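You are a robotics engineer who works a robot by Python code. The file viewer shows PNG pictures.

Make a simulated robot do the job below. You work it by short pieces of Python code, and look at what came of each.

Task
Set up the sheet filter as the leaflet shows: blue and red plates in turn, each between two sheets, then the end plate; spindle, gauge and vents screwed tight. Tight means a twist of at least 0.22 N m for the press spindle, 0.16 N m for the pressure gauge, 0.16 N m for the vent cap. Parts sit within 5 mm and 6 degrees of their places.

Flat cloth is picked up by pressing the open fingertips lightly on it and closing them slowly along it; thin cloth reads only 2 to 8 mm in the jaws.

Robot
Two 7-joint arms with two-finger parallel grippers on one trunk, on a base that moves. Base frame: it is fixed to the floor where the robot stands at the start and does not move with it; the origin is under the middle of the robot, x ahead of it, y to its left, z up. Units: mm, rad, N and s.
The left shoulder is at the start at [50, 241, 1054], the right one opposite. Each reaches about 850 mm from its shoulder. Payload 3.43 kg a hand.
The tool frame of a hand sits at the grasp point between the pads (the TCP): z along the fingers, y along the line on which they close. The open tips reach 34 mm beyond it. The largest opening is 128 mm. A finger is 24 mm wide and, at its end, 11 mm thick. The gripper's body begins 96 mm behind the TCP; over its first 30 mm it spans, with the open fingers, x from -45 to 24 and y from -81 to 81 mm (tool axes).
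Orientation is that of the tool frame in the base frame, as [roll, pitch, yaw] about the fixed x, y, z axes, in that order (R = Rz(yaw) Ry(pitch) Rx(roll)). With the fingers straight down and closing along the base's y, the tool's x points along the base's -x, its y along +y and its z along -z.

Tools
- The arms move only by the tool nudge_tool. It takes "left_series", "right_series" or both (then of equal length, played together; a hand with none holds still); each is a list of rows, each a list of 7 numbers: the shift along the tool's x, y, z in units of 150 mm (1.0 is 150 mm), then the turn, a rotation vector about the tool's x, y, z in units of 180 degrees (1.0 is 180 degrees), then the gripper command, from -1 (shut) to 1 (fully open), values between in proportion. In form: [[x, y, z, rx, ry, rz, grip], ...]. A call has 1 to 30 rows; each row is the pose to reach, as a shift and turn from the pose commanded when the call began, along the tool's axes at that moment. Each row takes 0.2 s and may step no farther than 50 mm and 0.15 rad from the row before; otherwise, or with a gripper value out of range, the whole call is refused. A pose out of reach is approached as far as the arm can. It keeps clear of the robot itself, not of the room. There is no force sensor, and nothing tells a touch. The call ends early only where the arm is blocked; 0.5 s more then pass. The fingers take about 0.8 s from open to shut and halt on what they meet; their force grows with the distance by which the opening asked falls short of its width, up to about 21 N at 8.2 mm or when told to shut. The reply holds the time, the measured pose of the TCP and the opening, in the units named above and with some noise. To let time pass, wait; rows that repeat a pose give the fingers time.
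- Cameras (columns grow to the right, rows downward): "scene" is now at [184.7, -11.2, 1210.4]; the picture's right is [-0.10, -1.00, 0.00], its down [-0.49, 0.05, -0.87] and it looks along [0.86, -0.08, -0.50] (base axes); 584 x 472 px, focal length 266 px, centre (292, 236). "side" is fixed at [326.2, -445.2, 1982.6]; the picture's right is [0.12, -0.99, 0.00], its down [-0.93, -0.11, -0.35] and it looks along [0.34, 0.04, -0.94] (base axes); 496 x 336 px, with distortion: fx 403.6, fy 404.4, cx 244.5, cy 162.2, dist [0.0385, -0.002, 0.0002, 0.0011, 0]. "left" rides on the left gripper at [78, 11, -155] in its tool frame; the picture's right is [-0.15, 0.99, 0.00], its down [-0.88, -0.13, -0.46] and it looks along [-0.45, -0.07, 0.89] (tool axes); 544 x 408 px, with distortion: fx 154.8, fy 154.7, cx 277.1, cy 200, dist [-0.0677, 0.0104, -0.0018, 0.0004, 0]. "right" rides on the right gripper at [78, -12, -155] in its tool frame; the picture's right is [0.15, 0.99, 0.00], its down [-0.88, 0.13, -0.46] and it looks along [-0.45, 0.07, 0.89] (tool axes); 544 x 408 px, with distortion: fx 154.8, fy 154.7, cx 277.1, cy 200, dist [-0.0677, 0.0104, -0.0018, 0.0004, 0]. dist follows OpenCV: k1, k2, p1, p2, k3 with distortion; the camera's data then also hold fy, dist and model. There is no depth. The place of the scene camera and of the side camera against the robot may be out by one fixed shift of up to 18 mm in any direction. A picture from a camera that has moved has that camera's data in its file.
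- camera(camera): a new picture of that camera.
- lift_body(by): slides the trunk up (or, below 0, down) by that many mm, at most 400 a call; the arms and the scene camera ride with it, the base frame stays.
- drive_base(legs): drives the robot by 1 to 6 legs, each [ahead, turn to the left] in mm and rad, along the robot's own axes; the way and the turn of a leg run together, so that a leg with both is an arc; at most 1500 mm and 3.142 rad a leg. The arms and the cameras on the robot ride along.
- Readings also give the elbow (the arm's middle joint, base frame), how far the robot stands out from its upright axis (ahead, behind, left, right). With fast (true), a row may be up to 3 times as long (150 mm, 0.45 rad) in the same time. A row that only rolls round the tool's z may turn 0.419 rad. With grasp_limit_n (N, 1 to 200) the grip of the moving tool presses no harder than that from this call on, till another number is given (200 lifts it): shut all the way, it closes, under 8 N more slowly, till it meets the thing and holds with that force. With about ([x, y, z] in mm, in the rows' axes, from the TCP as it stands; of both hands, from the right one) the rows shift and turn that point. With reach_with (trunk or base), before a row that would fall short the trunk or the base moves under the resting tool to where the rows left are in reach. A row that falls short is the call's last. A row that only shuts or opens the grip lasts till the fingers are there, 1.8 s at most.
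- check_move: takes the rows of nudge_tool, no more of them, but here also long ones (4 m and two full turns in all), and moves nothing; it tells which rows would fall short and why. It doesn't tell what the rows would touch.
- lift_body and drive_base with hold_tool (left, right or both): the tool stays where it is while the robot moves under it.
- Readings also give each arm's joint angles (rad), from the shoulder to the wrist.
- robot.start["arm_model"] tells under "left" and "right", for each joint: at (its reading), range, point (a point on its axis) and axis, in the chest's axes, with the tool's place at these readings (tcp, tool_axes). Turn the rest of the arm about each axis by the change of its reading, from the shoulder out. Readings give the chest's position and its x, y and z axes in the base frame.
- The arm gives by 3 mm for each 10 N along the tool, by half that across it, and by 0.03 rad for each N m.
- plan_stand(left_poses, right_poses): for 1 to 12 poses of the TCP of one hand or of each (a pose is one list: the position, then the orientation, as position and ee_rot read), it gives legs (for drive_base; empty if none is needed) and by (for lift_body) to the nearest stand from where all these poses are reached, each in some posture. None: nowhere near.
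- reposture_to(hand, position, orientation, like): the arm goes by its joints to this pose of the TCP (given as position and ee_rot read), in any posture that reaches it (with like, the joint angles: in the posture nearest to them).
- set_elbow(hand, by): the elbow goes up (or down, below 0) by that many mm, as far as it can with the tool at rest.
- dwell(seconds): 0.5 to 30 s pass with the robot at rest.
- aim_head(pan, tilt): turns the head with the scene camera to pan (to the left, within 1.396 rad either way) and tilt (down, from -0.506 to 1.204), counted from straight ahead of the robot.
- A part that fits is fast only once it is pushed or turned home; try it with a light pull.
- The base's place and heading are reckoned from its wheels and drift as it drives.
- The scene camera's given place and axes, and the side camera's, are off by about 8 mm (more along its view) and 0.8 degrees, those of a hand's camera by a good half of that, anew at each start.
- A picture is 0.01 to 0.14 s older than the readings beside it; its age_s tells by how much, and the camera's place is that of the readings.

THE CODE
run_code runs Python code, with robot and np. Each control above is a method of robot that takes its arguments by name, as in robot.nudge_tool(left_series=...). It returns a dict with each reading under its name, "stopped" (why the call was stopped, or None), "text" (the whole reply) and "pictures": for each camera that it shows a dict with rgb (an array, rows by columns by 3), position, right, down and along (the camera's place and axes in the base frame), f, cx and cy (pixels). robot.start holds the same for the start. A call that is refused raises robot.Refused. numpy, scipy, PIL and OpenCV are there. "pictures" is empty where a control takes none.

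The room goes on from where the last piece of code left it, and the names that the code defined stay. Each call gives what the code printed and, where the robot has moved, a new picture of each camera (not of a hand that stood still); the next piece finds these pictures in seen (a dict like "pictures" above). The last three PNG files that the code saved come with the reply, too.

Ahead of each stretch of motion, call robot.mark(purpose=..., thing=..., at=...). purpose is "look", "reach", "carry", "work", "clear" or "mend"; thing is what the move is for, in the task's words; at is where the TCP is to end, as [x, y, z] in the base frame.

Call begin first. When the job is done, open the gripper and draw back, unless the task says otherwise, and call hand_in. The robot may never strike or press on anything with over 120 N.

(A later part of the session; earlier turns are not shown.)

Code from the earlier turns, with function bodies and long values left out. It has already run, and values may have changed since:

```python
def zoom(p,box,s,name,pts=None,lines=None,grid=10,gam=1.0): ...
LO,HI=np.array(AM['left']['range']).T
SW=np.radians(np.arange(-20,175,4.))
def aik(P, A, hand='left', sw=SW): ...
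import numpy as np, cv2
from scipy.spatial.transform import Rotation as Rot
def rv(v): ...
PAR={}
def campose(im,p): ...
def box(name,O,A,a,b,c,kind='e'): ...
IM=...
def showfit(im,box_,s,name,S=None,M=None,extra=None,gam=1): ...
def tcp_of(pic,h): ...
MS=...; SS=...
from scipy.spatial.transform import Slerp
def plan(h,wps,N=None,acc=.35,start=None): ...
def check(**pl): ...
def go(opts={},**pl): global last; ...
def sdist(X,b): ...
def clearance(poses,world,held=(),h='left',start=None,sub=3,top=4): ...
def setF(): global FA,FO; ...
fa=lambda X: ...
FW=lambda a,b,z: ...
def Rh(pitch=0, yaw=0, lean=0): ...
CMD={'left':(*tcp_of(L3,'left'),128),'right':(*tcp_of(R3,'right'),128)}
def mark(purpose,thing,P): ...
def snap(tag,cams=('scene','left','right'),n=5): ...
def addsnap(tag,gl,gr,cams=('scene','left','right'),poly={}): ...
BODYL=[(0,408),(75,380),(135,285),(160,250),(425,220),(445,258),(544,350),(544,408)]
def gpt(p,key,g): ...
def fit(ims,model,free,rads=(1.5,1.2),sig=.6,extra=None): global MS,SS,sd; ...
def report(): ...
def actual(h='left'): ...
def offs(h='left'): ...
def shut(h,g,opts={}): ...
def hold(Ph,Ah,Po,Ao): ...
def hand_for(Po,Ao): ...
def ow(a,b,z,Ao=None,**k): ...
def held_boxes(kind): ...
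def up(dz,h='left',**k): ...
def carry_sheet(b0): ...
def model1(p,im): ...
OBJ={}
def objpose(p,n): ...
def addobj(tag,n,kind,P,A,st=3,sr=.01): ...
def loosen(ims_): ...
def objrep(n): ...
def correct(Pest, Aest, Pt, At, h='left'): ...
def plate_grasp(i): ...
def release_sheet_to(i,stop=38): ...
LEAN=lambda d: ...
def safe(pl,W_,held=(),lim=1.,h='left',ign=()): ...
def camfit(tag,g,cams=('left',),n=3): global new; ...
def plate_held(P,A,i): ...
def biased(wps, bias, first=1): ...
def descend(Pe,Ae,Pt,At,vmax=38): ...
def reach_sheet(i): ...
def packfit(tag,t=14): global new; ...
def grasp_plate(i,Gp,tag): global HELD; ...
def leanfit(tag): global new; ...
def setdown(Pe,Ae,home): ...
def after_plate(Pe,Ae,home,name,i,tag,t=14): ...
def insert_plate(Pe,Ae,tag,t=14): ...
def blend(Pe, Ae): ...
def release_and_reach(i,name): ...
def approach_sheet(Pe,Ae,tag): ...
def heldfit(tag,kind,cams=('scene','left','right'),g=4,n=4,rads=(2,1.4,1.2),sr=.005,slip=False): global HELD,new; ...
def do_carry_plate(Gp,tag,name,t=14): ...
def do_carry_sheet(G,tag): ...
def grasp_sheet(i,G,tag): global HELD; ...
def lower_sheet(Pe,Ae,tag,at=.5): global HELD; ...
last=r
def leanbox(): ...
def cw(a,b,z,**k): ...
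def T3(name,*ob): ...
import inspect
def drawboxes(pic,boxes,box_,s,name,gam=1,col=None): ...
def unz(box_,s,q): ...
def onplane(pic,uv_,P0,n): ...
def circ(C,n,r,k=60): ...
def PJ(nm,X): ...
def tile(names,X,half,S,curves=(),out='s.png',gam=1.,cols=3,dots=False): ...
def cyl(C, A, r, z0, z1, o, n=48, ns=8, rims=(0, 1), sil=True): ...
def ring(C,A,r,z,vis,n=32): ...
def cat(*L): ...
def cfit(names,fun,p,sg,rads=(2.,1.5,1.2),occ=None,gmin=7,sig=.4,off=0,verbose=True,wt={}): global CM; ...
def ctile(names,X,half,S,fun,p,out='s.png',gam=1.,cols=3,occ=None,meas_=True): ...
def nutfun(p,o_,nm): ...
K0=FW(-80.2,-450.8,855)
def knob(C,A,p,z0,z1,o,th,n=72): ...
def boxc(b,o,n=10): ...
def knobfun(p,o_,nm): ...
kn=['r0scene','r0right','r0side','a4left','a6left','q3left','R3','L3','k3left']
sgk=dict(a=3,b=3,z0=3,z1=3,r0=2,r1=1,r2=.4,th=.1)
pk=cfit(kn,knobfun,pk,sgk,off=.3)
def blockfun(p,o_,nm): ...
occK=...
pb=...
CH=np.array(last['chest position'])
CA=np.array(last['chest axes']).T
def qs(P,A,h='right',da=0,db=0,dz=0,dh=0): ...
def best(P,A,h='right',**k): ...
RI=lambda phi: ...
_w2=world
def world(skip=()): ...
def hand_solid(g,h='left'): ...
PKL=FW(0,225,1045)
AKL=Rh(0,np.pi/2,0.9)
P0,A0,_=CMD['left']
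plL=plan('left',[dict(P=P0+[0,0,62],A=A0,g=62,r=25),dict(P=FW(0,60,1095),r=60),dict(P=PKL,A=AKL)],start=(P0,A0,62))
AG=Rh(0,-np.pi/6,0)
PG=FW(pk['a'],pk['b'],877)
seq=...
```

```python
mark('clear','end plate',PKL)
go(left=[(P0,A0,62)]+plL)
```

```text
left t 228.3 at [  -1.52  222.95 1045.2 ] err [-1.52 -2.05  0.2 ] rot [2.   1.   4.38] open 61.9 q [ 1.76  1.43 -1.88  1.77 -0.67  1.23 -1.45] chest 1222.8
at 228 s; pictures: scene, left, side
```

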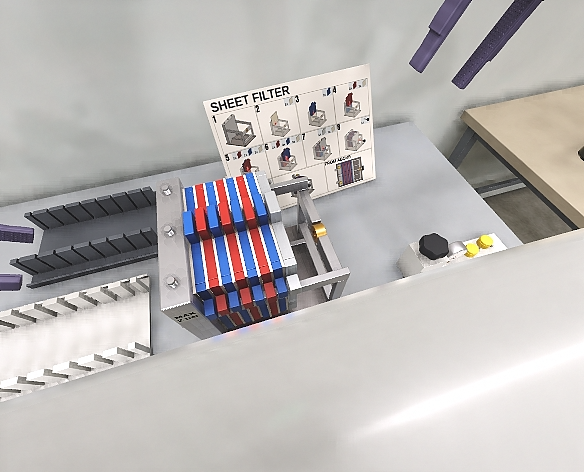

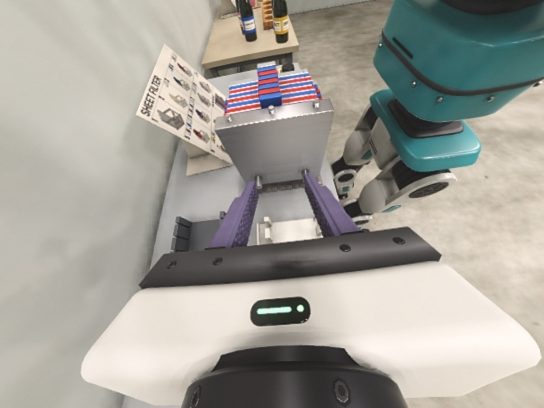

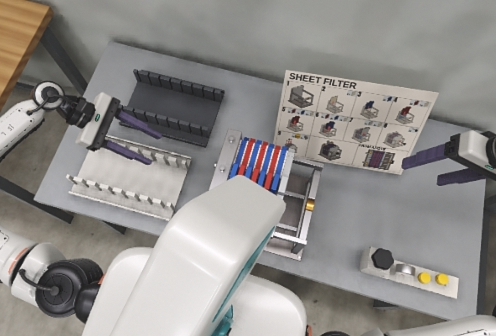

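```python
o=snap('r1',('scene','left','right','side'),6)
ims=addsnap('r1',62,90,poly={'left':[BODYL]})
fit(ims,model1,loosen(ims))
print({k:round(PAR[k],4) for k in loosen(ims)})
print({k:round(PAR[k],3) for k in PAR if k.startswith('q6') and not k.startswith(('q6s','q6l','q6r'))},OBJ.get('q6'))
zoom(o['scene'],(150,160,360,345),5,'s.png',grid=0)
zoom(o['right'],(270,60,430,200),6,'r.png',grid=0)
zoom(o['left'],(200,50,345,140),7,'d.png',grid=0)
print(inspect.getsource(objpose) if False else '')
```

```text
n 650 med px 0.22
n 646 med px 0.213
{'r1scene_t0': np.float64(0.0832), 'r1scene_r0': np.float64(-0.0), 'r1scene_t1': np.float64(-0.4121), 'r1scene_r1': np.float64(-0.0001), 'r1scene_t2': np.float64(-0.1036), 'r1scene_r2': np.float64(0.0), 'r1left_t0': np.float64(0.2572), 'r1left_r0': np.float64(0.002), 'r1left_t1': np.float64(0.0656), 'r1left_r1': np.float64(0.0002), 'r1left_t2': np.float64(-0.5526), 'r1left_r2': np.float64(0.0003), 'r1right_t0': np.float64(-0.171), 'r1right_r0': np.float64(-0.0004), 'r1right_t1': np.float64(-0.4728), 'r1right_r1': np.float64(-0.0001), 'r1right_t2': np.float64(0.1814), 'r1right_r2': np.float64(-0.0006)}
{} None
at 228 s; pictures: s.png, r.png, d.png
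```

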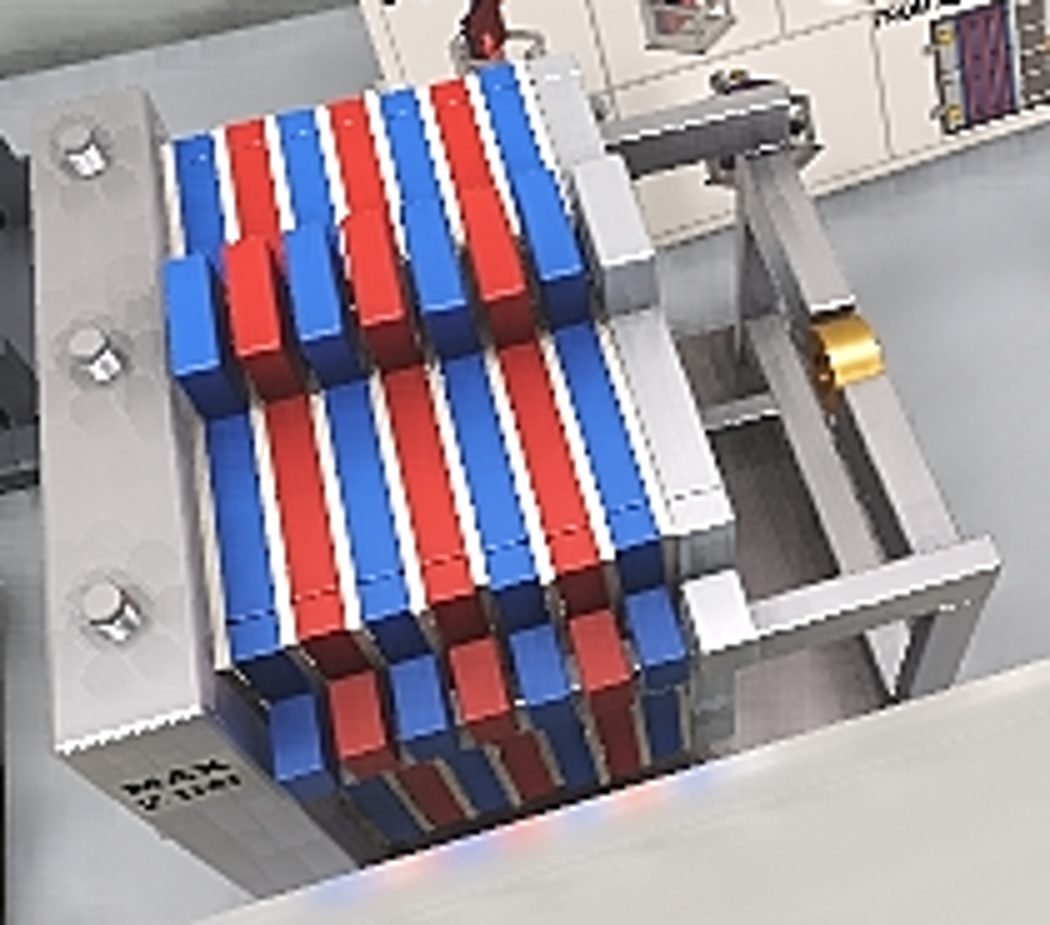

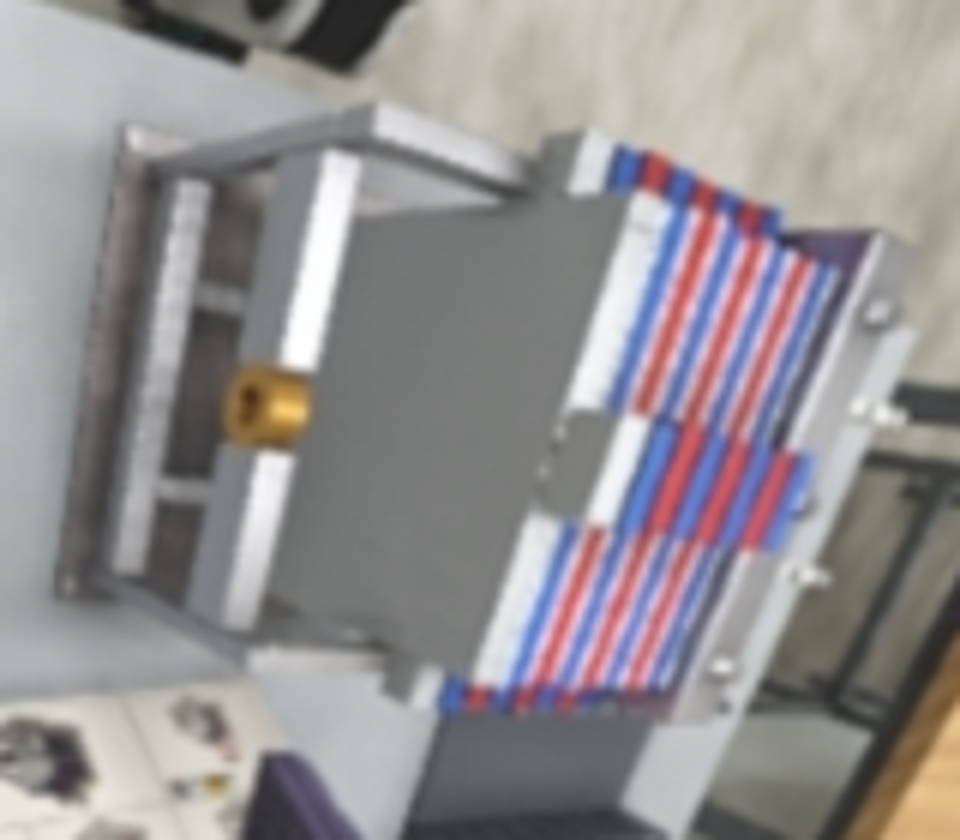

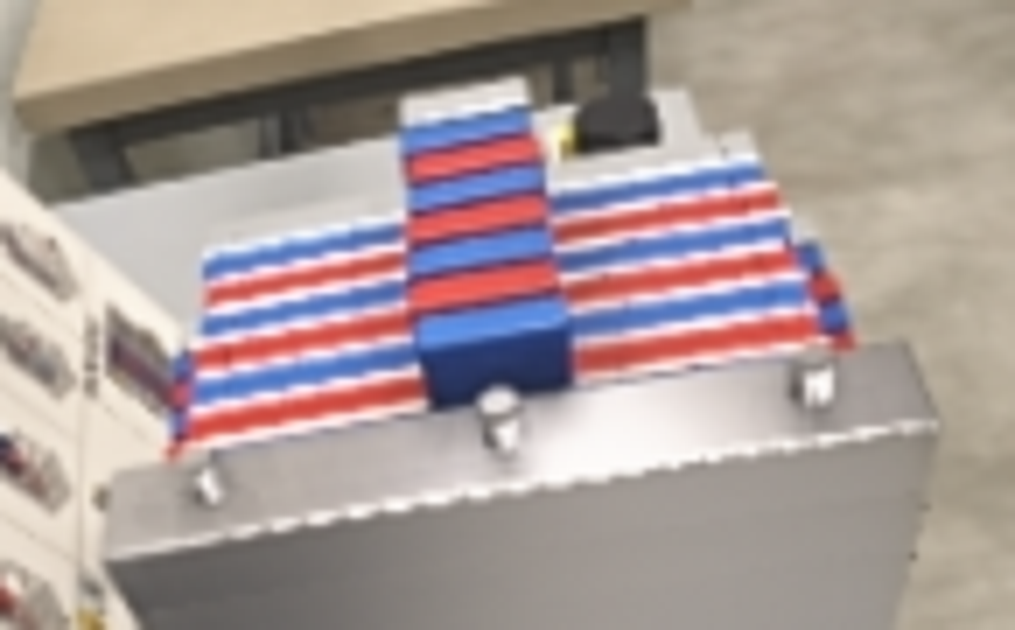

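```python
plR=plan('right',[dict(P=PG+[0,0,110],A=AG,g=70,r=60),dict(P=PG+[0,0,36],A=AG)])
safe(plR,world()+[box('knob',FO,FA,(-105,-55),(-477,-424),(833,866))],lim=5,h='right')
print(check(right=plR))
mark('reach','press spindle',PG)
go(right=plR)
o=snap('r2',('scene','left','right'),6)
zoom(o['right'],(170,60,400,260),4,'r.png',grid=0)
zoom(o['scene'],(370,140,530,290),6,'s.png',grid=0,gam=.8)
```

```text
10 rows [(('tip', 'knob'), 13.0, 9)]
every row is in reach
right t 230.7 at [ -79.34 -452.61  913.  ] err [ 0.62 -1.85  0.  ] rot [-4.98  0.56 -0.17] open 70.4 q [ 1.52  1.56 -1.79  2.17 -1.73  1.35 -1.98] chest 1222.8
at 231 s; pictures: scene, right, side, r.png, s.png
```

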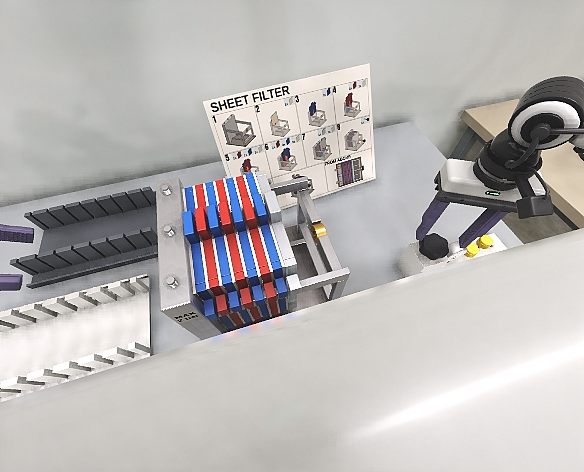

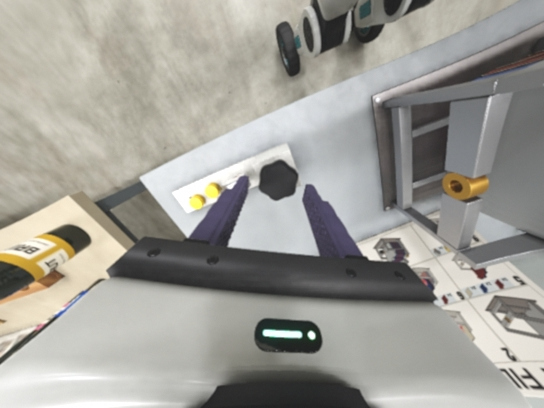

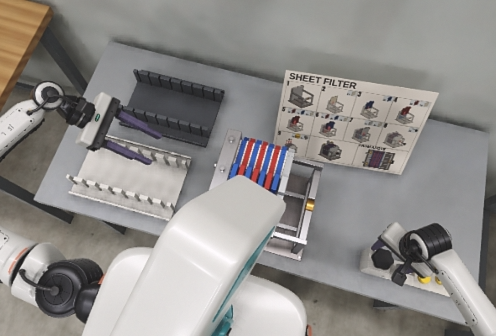

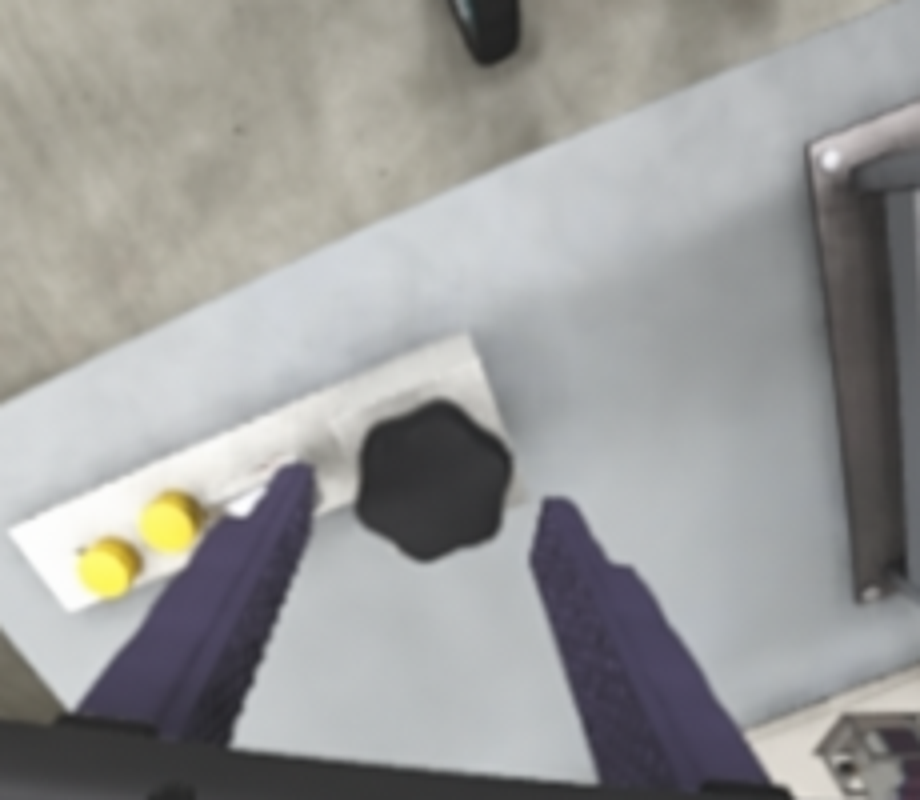

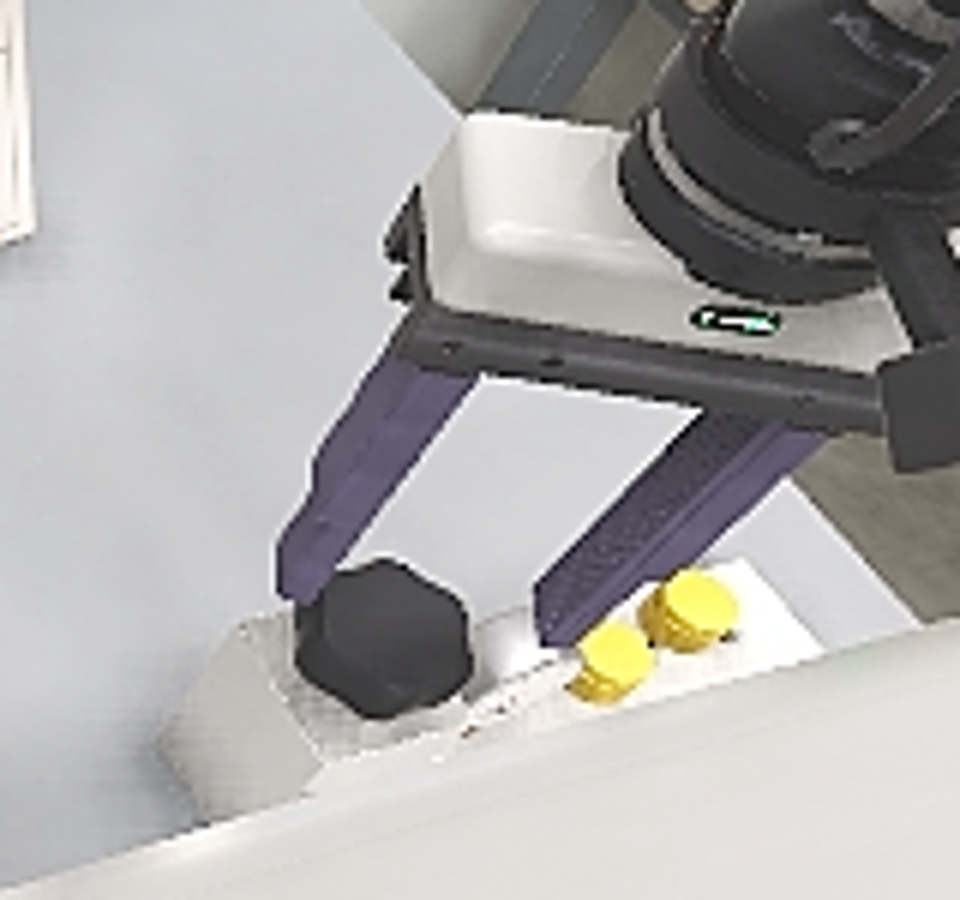

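```python
ims=addsnap('r2',62,70,poly={'left':[BODYL]})
fit(ims,model1,loosen(ims),rads=(2.5,1.5,1.2))
print({k:round(PAR[k],4) for k in loosen(ims) if 'right' in k},{k:round(PAR[k],4) for k in PAR if k.startswith('right_')})
def htrue(nm,h='right'):
    # tool pose implied by the fitted camera pose of that picture
    im=IM[nm];R,o_=campose(im,PAR);P,A=tcp_of(im['pic'],h)
    p0={k:v for k,v in PAR.items() if not k.startswith(nm+'_')};R0,o0=campose(im,p0);D=R.T@R0
    return o_+D@(P-o0),D@A
Pr,Ar=tcp_of(o['right'],'right');Pt,At=htrue('r2right');print(fa(Pr),fa(Pt),Rot.from_matrix(Ar@AG.T).as_rotvec()@FA*1e3,Rot.from_matrix(At@AG.T).as_rotvec()@FA*1e3)
pk2=cfit(['r2right'],knobfun,{k:pk[k] for k in sgk},dict(a=3,b=3,th=.1))
def fingfun(p,o_,nm):
    P=Pt+At@[p['x'],p['y'],p['z']];A=At@rv([p['rx'],p['ry'],p['rz']])
    return cat(*[boxc(box('t',P,A,(-p['w'],p['w']),(s_*p['g']/2,s_*(p['g']/2+p['t'])),(0,34)),o_,8) for s_ in(-1,1)])
pf=dict(x=0,y=0,z=0,rx=0,ry=0,rz=0,w=12,g=70.3,t=11)
ctile(['r2right','r2scene'],Pt+At[:,2]*20,65,700,fingfun,pf,cols=2,meas_=False,gam=.6)
showfit(IM['r2right'],(340,20,544,280),4,'r.png',SS[2],MS[2])
```

```text
n 840 med px 0.237
n 798 med px 0.22
n 772 med px 0.2
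{'r2right_t0': np.float64(-0.2518), 'r2right_r0': np.float64(-0.001), 'r2right_t1': np.float64(-0.6757), 'r2right_r1': np.float64(0.0025), 'r2right_t2': np.float64(-0.1509), 'r2right_r2': np.float64(-0.0016)} {'right_t0': np.float64(1.8253), 'right_r0': np.float64(-0.0022), 'right_t1': np.float64(-0.6892), 'right_r1': np.float64(-0.0012), 'right_t2': np.float64(6.4041), 'right_r2': np.float64(-0.0058)}
[ -78.89 -451.71  913.28] [ -79.33 -452.75  913.05] [-2.52 -4.17 -3.53] [-3.57 -2.66 -6.11]
n 70 med 0.24 a=-80.972±0.23 b=-449.717±0.27 th=0.519±0.03
at 231 s; pictures: s.png, r.png
```

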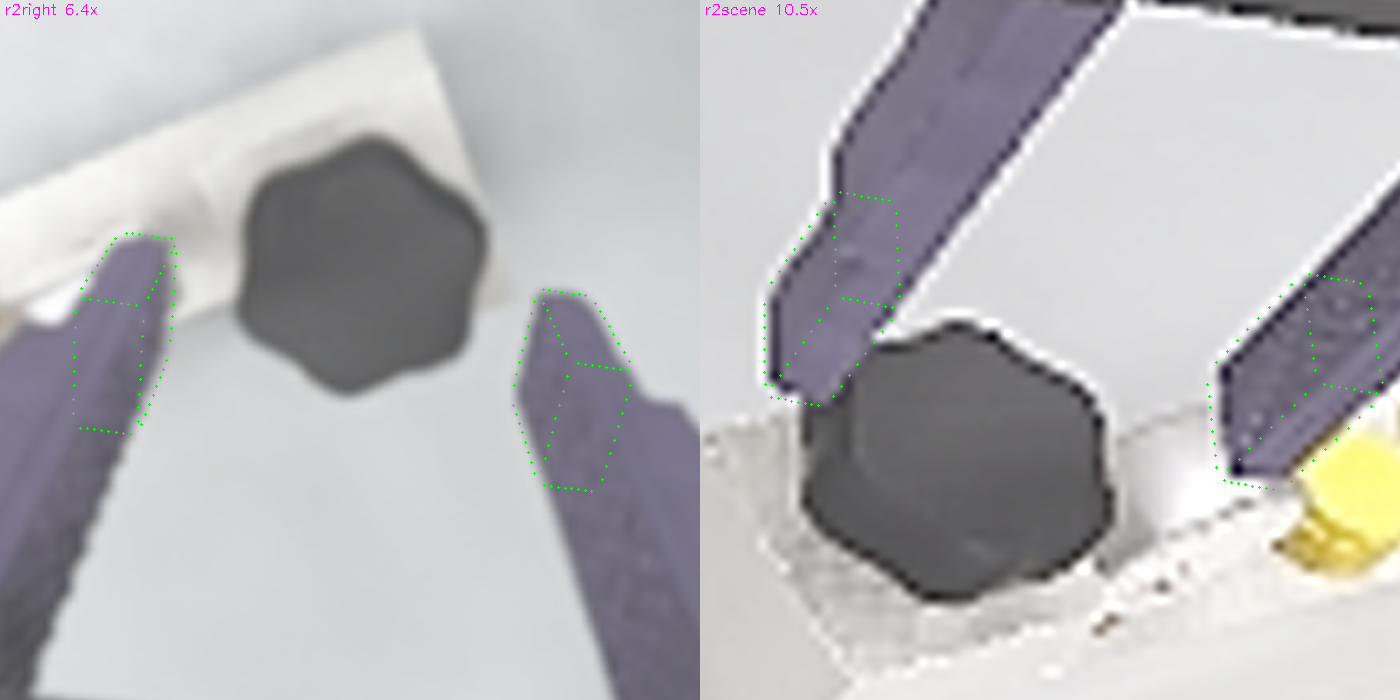

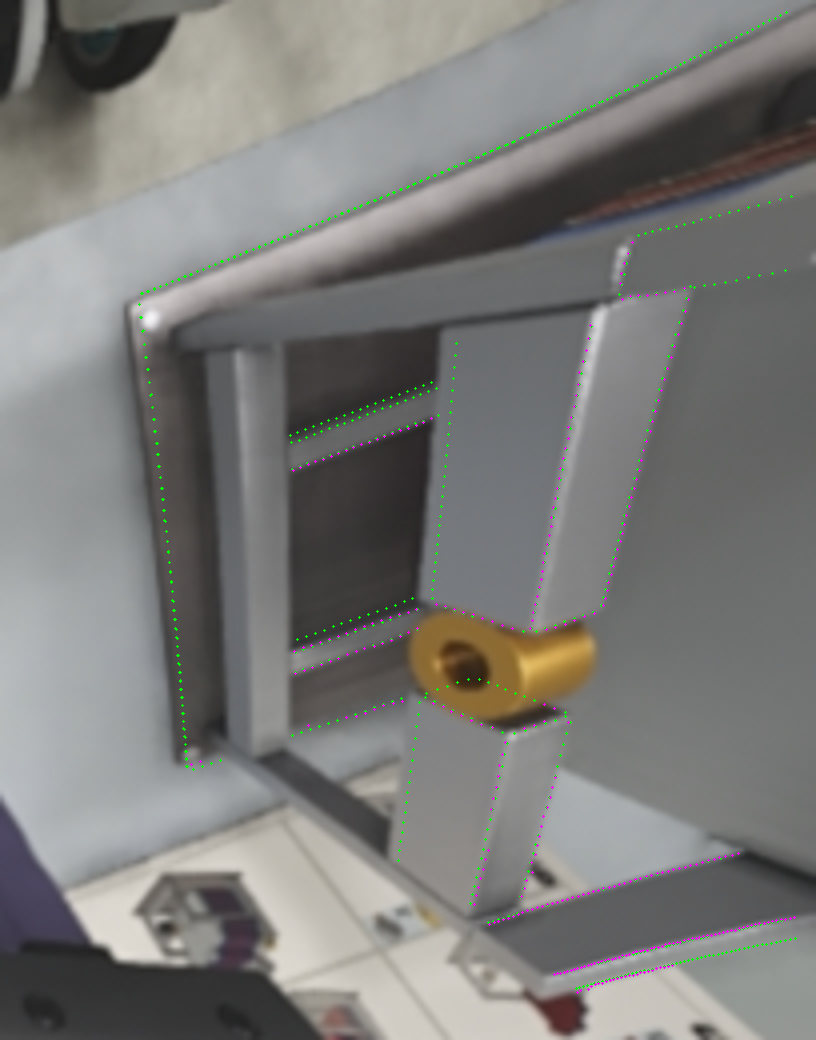

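```python
def boxsil(b,o,n=8,skipz0=True):
    ol=(o-b['c'])@b['A'];X=[];T=[];V=[]
    for ax in range(3):
        i,j=[k for k in range(3) if k!=ax]
        for s in(-1,1):
            for t in(-1,1):
                l=np.zeros((n,3));l[:,i]=s;l[:,j]=t;l[:,ax]=np.linspace(-1,1,n+2)[1:-1]
                v=(s*ol[i]>b['h'][i])!=(t*ol[j]>b['h'][j])
                if skipz0 and ax!=2 and t==-1: v=False
                X.append(b['c']+(l*b['h'])@b['A'].T);T.append(np.tile(b['A'][:,ax],(n,1)));V.append(np.full(n,v))
    return np.vstack(X),np.vstack(T),np.concatenate(V)
def fingfun(p,o_,nm):
    P=Pt+At@[p['x'],p['y'],p['z']];A=At@rv([p['rx'],p['ry'],p['rz']])
    return cat(*[boxsil(box('t',P,A,(-p['w'],p['w']),(s_*p['g']/2,s_*(p['g']/2+p['t'])),(8,34)),o_,8) for s_ in(-1,1)])
pf=cfit(['r2right','r2scene'],fingfun,dict(x=0,y=0,z=0,rx=0,ry=0,rz=0,w=11.5,g=70.3,t=10.5),dict(x=3,y=3,z=3,rx=.005,ry=.005,rz=.01,w=1,g=1,t=1))
ctile(['r2right','r2scene'],Pt+At[:,2]*20,65,700,fingfun,pf,cols=2,gam=.6)
pk3=cfit(['r2right','r2scene'],knobfun,{k:pk[k] for k in sgk},dict(a=3,b=3,th=.1,z0=2,z1=2,r0=.5))
Pf=Pt+At@[pf['x'],pf['y'],pf['z']]
for p_ in (pk,pk2,pk3): print((FW(p_['a'],p_['b'],p_['z1'])-Pf)@At,(FW(p_['a'],p_['b'],p_['z1'])-Pf)@FA)
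print(fa(Pf),fa(CMD['right'][0]))
```

```text
n 127 med 0.19 x=0.375±0.38 y=-0.220±0.22 z=-1.125±0.66 rx=0.001±0.00 ry=0.000±0.00 rz=-0.002±0.01 w=11.303±0.32 g=71.265±0.44 t=10.113±0.34 
n 165 med 0.2 a=-81.078±0.25 b=-449.835±0.27 th=0.528±0.02 z0=845.339±0.80 z1=865.935±0.70 r0=25.329±0.21 
[ 1.37  1.71 48.25] [ -0.19   1.99 -48.26]
[ 2.77  2.1  48.24] [ -1.2    3.03 -48.26]
[ 2.8   1.94 48.23] [ -1.31   2.92 -48.24]
[ -79.77 -452.75  914.18] [ -79.96 -450.76  913.  ]
at 231 s; pictures: s.png
```

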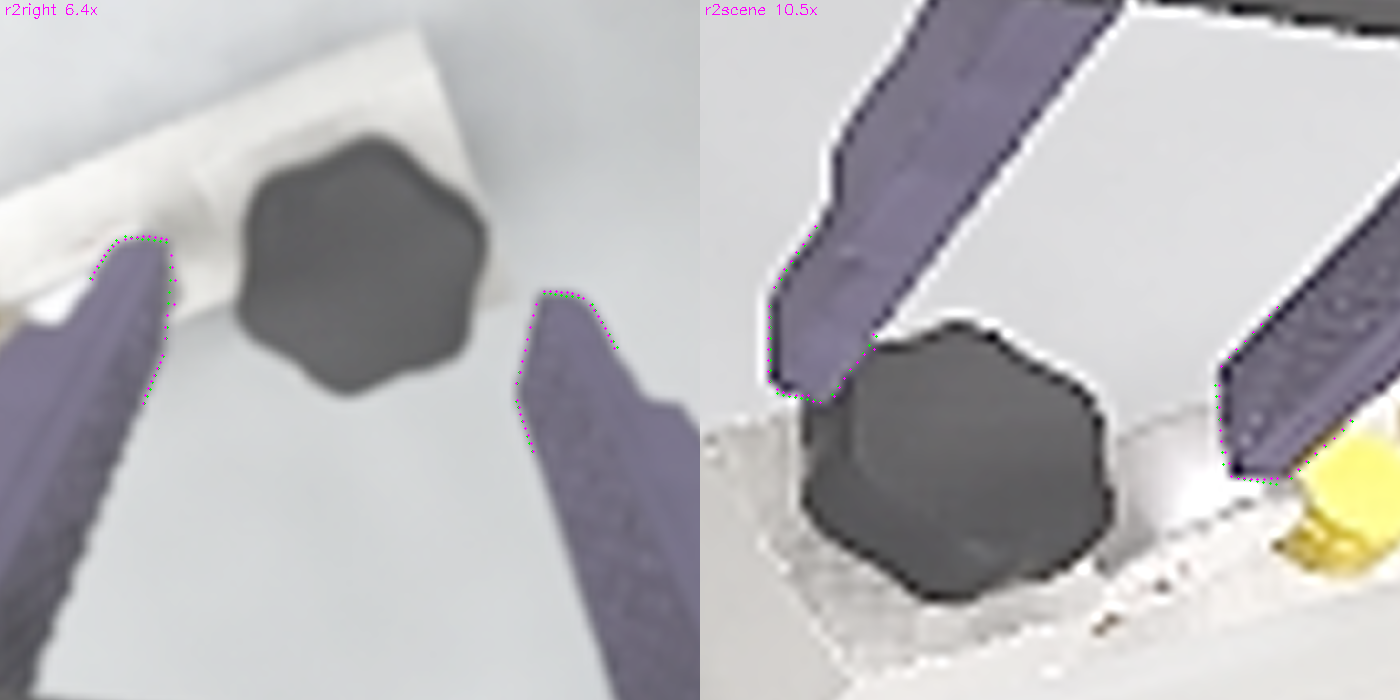

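```python
PG1=CMD['right'][0]+FA@[-1.2,2.5,-36.5];AG1=rv(FA@[.003,.0025,.005])@AG
pl=plan('right',[dict(P=PG1,A=AG1,v=20)])
mark('reach','press spindle',PG1)
go(right=pl)
P_,A_=actual('right');print(fa(P_),Rot.from_matrix(A_@AG.T).as_rotvec()@FA*1e3)
shut('right',0)
o=snap('r3',('scene','left','right'),6)
P_,A_=tcp_of(o['right'],'right');print(fa(P_),Rot.from_matrix(A_@AG.T).as_rotvec()@FA*1e3)
zoom(o['right'],(190,100,370,260),5,'r.png',grid=0,gam=.6)
zoom(o['scene'],(370,170,510,290),7,'s.png',grid=0,gam=.6)
```

```text
right t 231.8 at [ -79.84 -449.55  876.3 ] err [ 1.32 -1.29 -0.2 ] rot [-3.47 -4.54 -0.16] open 70.4 q [ 1.44  1.51 -1.84  2.14 -1.8   1.24 -1.96] chest 1222.8
[ -79.11 -448.01  875.61] [ 2.11 -2.3   2.84]
right t 233.0 at [ -80.53 -448.44  876.6 ] err [ 0.63 -0.18  0.1 ] rot [-3.47 -4.54 -0.16] open 55.3 q [ 1.44  1.51 -1.83  2.13 -1.8   1.24 -1.96] chest 1222.8
[ -78.39 -448.44  875.73] [ 2.16 -3.91  2.62]
at 233 s; pictures: scene, right, side, r.png, s.png
```

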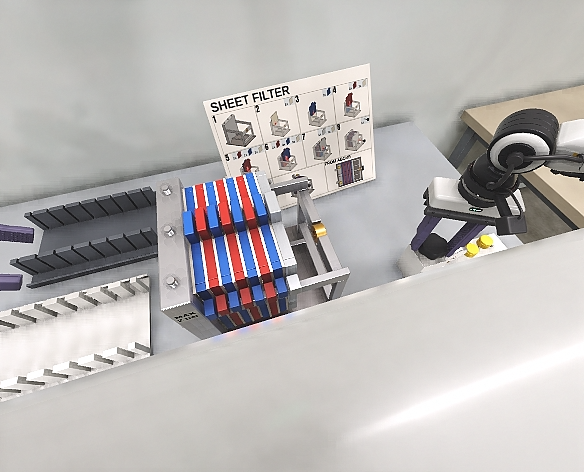

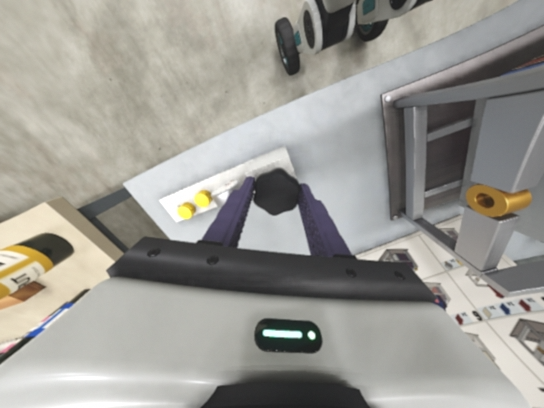

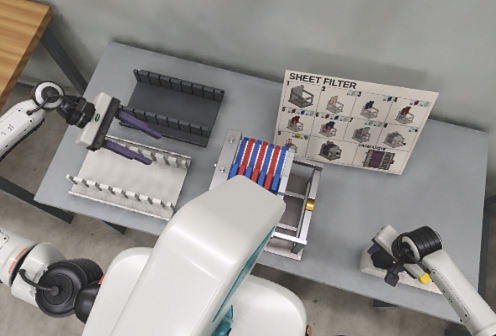

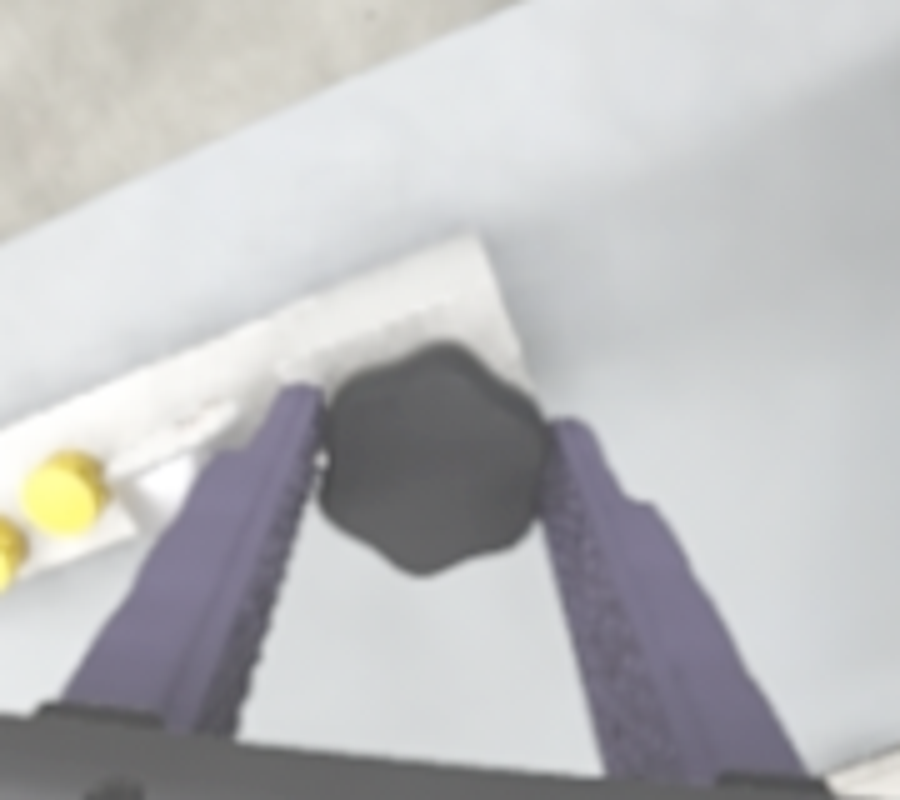

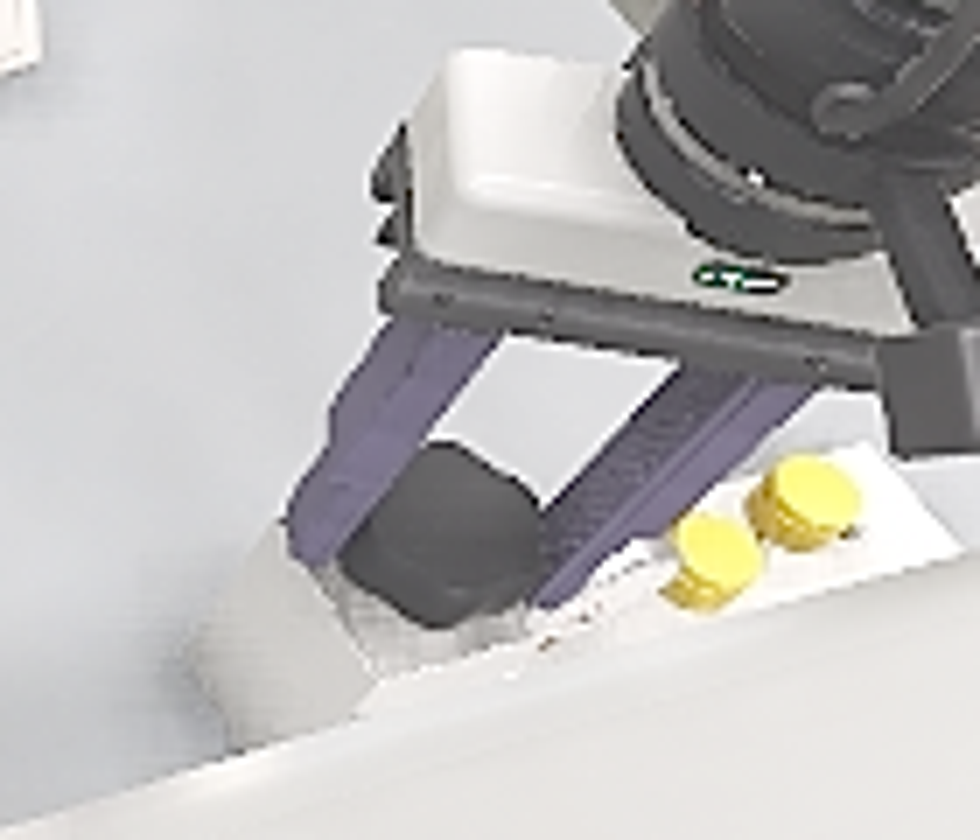

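```python
r_=robot.camera(camera='right');print(r_['text'][:600])
ims=addsnap('r3',62,55,poly={'left':[BODYL]})
fit(ims,model1,loosen(ims),rads=(2.5,1.5,1.2))
Pt,At=htrue('r3right');print(fa(Pt),Rot.from_matrix(At@AG.T).as_rotvec()@FA*1e3)
def fingocc(P,A,g): return [box('t',P,A,(-14,14),(s_*(g/2-2),s_*(g/2+22)),(-96,35),kind='o') for s_ in(-1,1)]
pk4=cfit(['r3right','r3scene'],knobfun,{k:pk3[k] for k in sgk},dict(a=3,b=3,th=.1,z0=1,z1=1,r0=.5),occ=fingocc(Pt,At,55))
ctile(['r3right','r3scene'],Pt+At[:,2]*20,55,700,knobfun,pk4,cols=2,gam=.5,occ=fingocc(Pt,At,55))
print((FW(pk4['a'],pk4['b'],pk4['z1'])-Pt)@At)
pf2=cfit(['r3right','r3scene'],fingfun,{**{k:pf[k] for k in 'x y z rx ry rz w t'.split()},'g':56},dict(x=1,y=1,z=1,g=3))
ctile(['r3right','r3scene'],Pt+At[:,2]*20,55,700,fingfun,pf2,cols=2,gam=.5,out='r.png')
```

```text
taken
n 817 med px 0.223
n 778 med px 0.201
n 752 med px 0.197
[ -78.61 -448.55  875.83] [ 2.14 -1.01 -0.11]
n 107 med 0.17 a=-80.292±0.31 b=-448.112±0.25 th=0.520±0.02 z0=846.008±0.72 z1=865.841±0.70 r0=25.305±0.23 
[ 1.68 -0.48  9.99]
n 103 med 0.15 x=0.491±0.29 y=-0.370±0.18 z=-0.931±0.65 g=56.646±0.37
at 233 s; pictures: s.png, r.png
```

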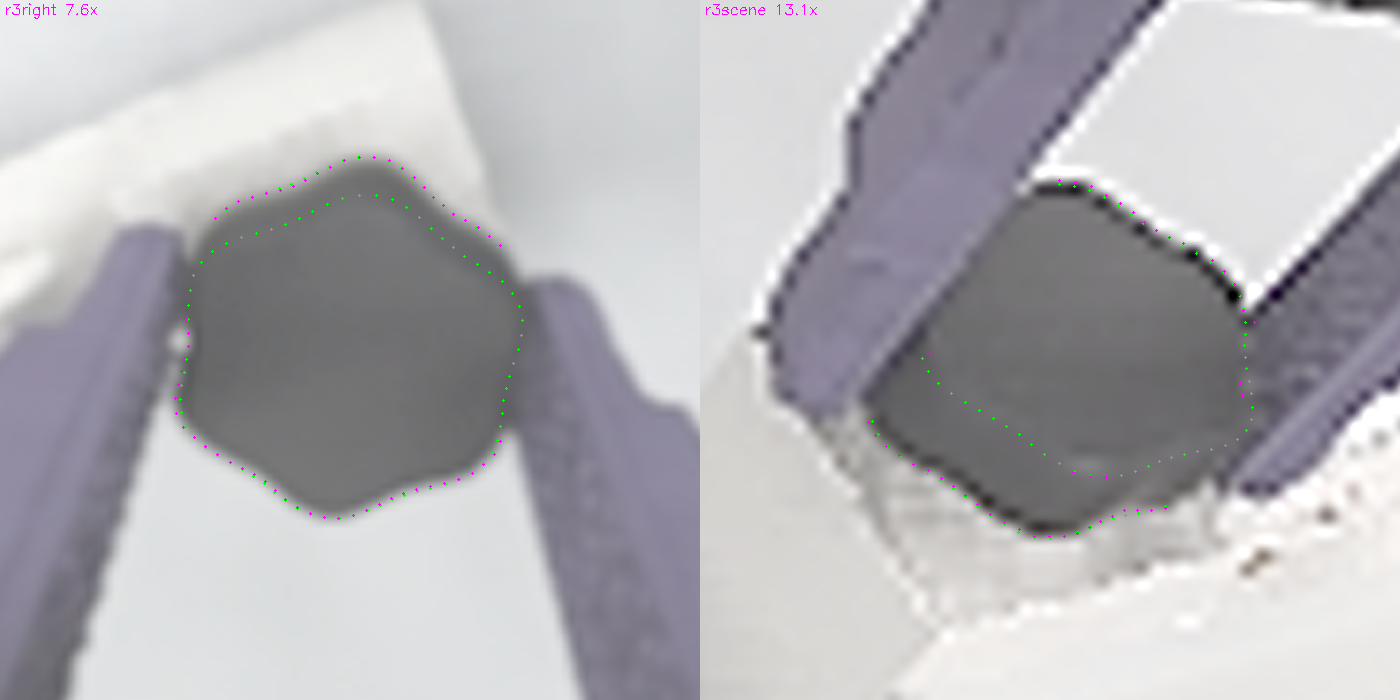

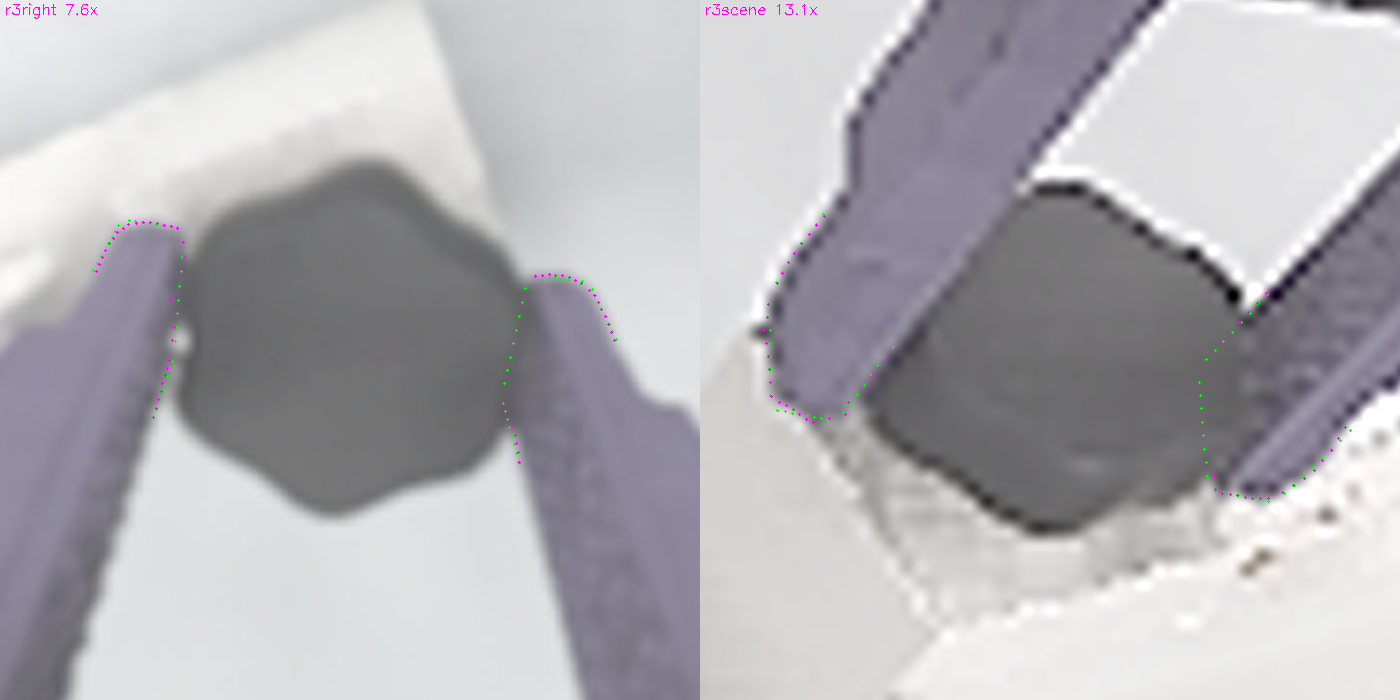

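```python
O3=np.zeros(3);I3=np.eye(3)
heldS=[box('shaft',O3,I3,(-6,9),(-8,8),(32,133)),box('knob',O3,I3,(-26,30),(-28,28),(10,32))]
PH0=np.radians(75);AI=RI(PH0);PPRE=FW(0,-379,890.3)-AI@[1.2,0,0]
P0,A0,_=CMD['right']
sl=Slerp([0,1],Rot.from_matrix([A0,AI]))
wps=[dict(P=P0+[0,0,100],A=A0,v=34),dict(P=P0+[0,0,122],A=A0,r=20),dict(P=FW(-28,-415,955),A=sl(.55).as_matrix(),r=50),dict(P=PPRE+FA@[0,-16,4],A=AI,r=14),dict(P=PPRE,A=AI)]
plS=plan('right',wps)
W_=world(('block',))+[box('block',FO,FA,(-110,-49),(-481,-420),(743,833))]
print(clearance(plS,world(),heldS,h='right',top=10))
print(clearance(plS[5:],world(),heldS,h='right',top=6,start=plS[4]))
for P,A,g in plS: print(fa(P).round(),fa(P+A@[0,0,133]).round(),best(P,A)[:60])
print(check(right=plS))
```

```text
[(('shaft', 'block'), -28.1, 2), (('shaft', 'table'), 5.0, 0), (('shaft', 'nut'), 6.0, 18), (('tip', 'block'), 12.0, 0), (('shaft', 'cross'), 13.8, 18), (('knob', 'block'), 13.9, 0), (('body', 'block'), 15.9, 18), (('shaft', 'strip'), 23.2, 0), (('bbox', 'block'), 27.7, 18), (('body', 'gauge'), 35.9, 18)]
[(('shaft', 'nut'), 6.0, 13), (('shaft', 'cross'), 13.8, 13), (('body', 'block'), 15.9, 13), (('shaft', 'block'), 22.1, 1), (('bbox', 'block'), 27.7, 13), (('body', 'gauge'), 35.9, 13)]
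[ -81. -448.  884.] [ -81. -448.  751.] m 0.36 sw 76 q [-0.16  1.2  -0.    2.15 -1.96  1.63 -2.08] .
[ -81. -448.  907.] [ -81. -448.  774.] m 0.34 sw 80 q [-0.15  1.3   0.01  2.18 -1.87  1.61 -2.04] .
[ -81. -448.  939.] [ -81. -448.  806.] m 0.31 sw 80 q [-0.14  1.34  0.09  2.2  -1.78  1.66 -2.03] .
[ -81. -448.  972.] [ -81. -448.  839.] m 0.30 sw 80 q [-0.1   1.39  0.15  2.21 -1.69  1.71 -2.01] .
[ -76. -445.  991.] [ -79. -438.  858.] m 0.34 sw 84 q [ 0.    1.49  0.06  2.17 -1.55  1.66 -2.  ] .
[ -70. -441.  989.] [ -79. -419.  858.] m 0.43 sw 88 q [ 0.21  1.54 -0.19  2.07 -1.41  1.57 -2.05] .
[ -63. -437.  983.] [ -76. -399.  857.] m 0.51 sw 92 q [ 1.8   1.54 -1.85  1.96 -1.28  1.5  -2.1 ] .
[ -55. -432.  977.] [ -72. -378.  857.] m 0.52 sw 92 q [ 1.19  1.51 -1.27  1.85 -1.18  1.49 -2.15] .
[ -47. -427.  970.] [ -67. -359.  858.] m 0.56 sw 96 q [ 1.53  1.48 -1.7   1.74 -1.04  1.45 -2.22] .
[ -40. -423.  963.] [ -62. -341.  861.] m 0.58 sw 100 q [ 1.59  1.45 -1.84  1.64 -0.89  1.42 -2.3 ] 
[ -34. -418.  956.] [ -56. -324.  865.] m 0.59 sw 104 q [ 1.55  1.4  -1.88  1.53 -0.74  1.42 -2.37] 
[ -27. -414.  947.] [ -48. -309.  869.] m 0.57 sw 108 q [ 1.46  1.35 -1.88  1.41 -0.59  1.43 -2.45] 
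[ -21. -410.  938.] [ -40. -295.  873.] m 0.54 sw 112 q [ 1.36  1.3  -1.87  1.3  -0.44  1.47 -2.52] 
[ -16. -406.  928.] [ -32. -284.  878.] m 0.49 sw 120 q [ 1.35  1.22 -2.01  1.18 -0.24  1.51 -2.62] 
[ -11. -403.  917.] [ -23. -275.  883.] m 0.42 sw 128 q [ 1.29  1.13 -2.1   1.05 -0.04  1.59 -2.7 ] 
[  -6. -399.  906.] [ -13. -268.  887.] m 0.32 sw 124 q [ 1.04  1.07 -1.83  0.91 -0.01  1.69 -2.65] 
[  -2. -395.  898.] [  -4. -262.  893.] m 0.25 sw 120 q [ 0.87  1.01 -1.64  0.8  -0.    1.76 -2.61] 
[   0. -386.  891.] [   0. -253.  891.] m 0.24 sw 116 q [ 0.79  0.97 -1.52  0.77 -0.03  1.77 -2.58] 
[   0. -379.  889.] [   0. -246.  889.] m 0.26 sw 116 q [ 0.79  0.97 -1.53  0.8  -0.02  1.75 -2.58] 
every row is in reach
at 233 s; pictures: scene, side
```

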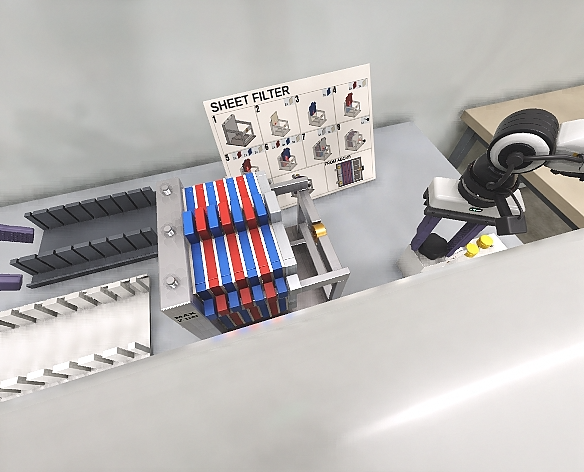

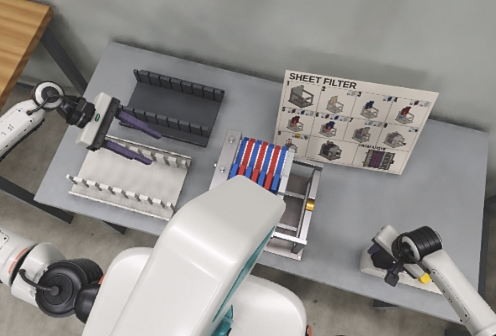

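```python
mark('carry','press spindle',PPRE)
pl=plan('right',[dict(P=P0+[0,0,114],A=A0,v=22)])
go(right=pl)
o=snap('r4',('scene','left','right','side'),6)
zoom(o['right'],(190,100,370,260),5,'r.png',grid=0,gam=.6)
zoom(o['scene'],(380,130,520,280),7,'s.png',grid=0,gam=.8)
```

```text
right t 234.7 at [ -80.34 -450.84  991.2 ] err [ 0.82 -2.58  0.7 ] rot [-3.47 -4.54 -0.16] open 55.3 q [ 1.6   1.59 -1.59  2.21 -1.56  1.58 -2.  ] chest 1222.8
at 235 s; pictures: scene, right, side, r.png, s.png
```

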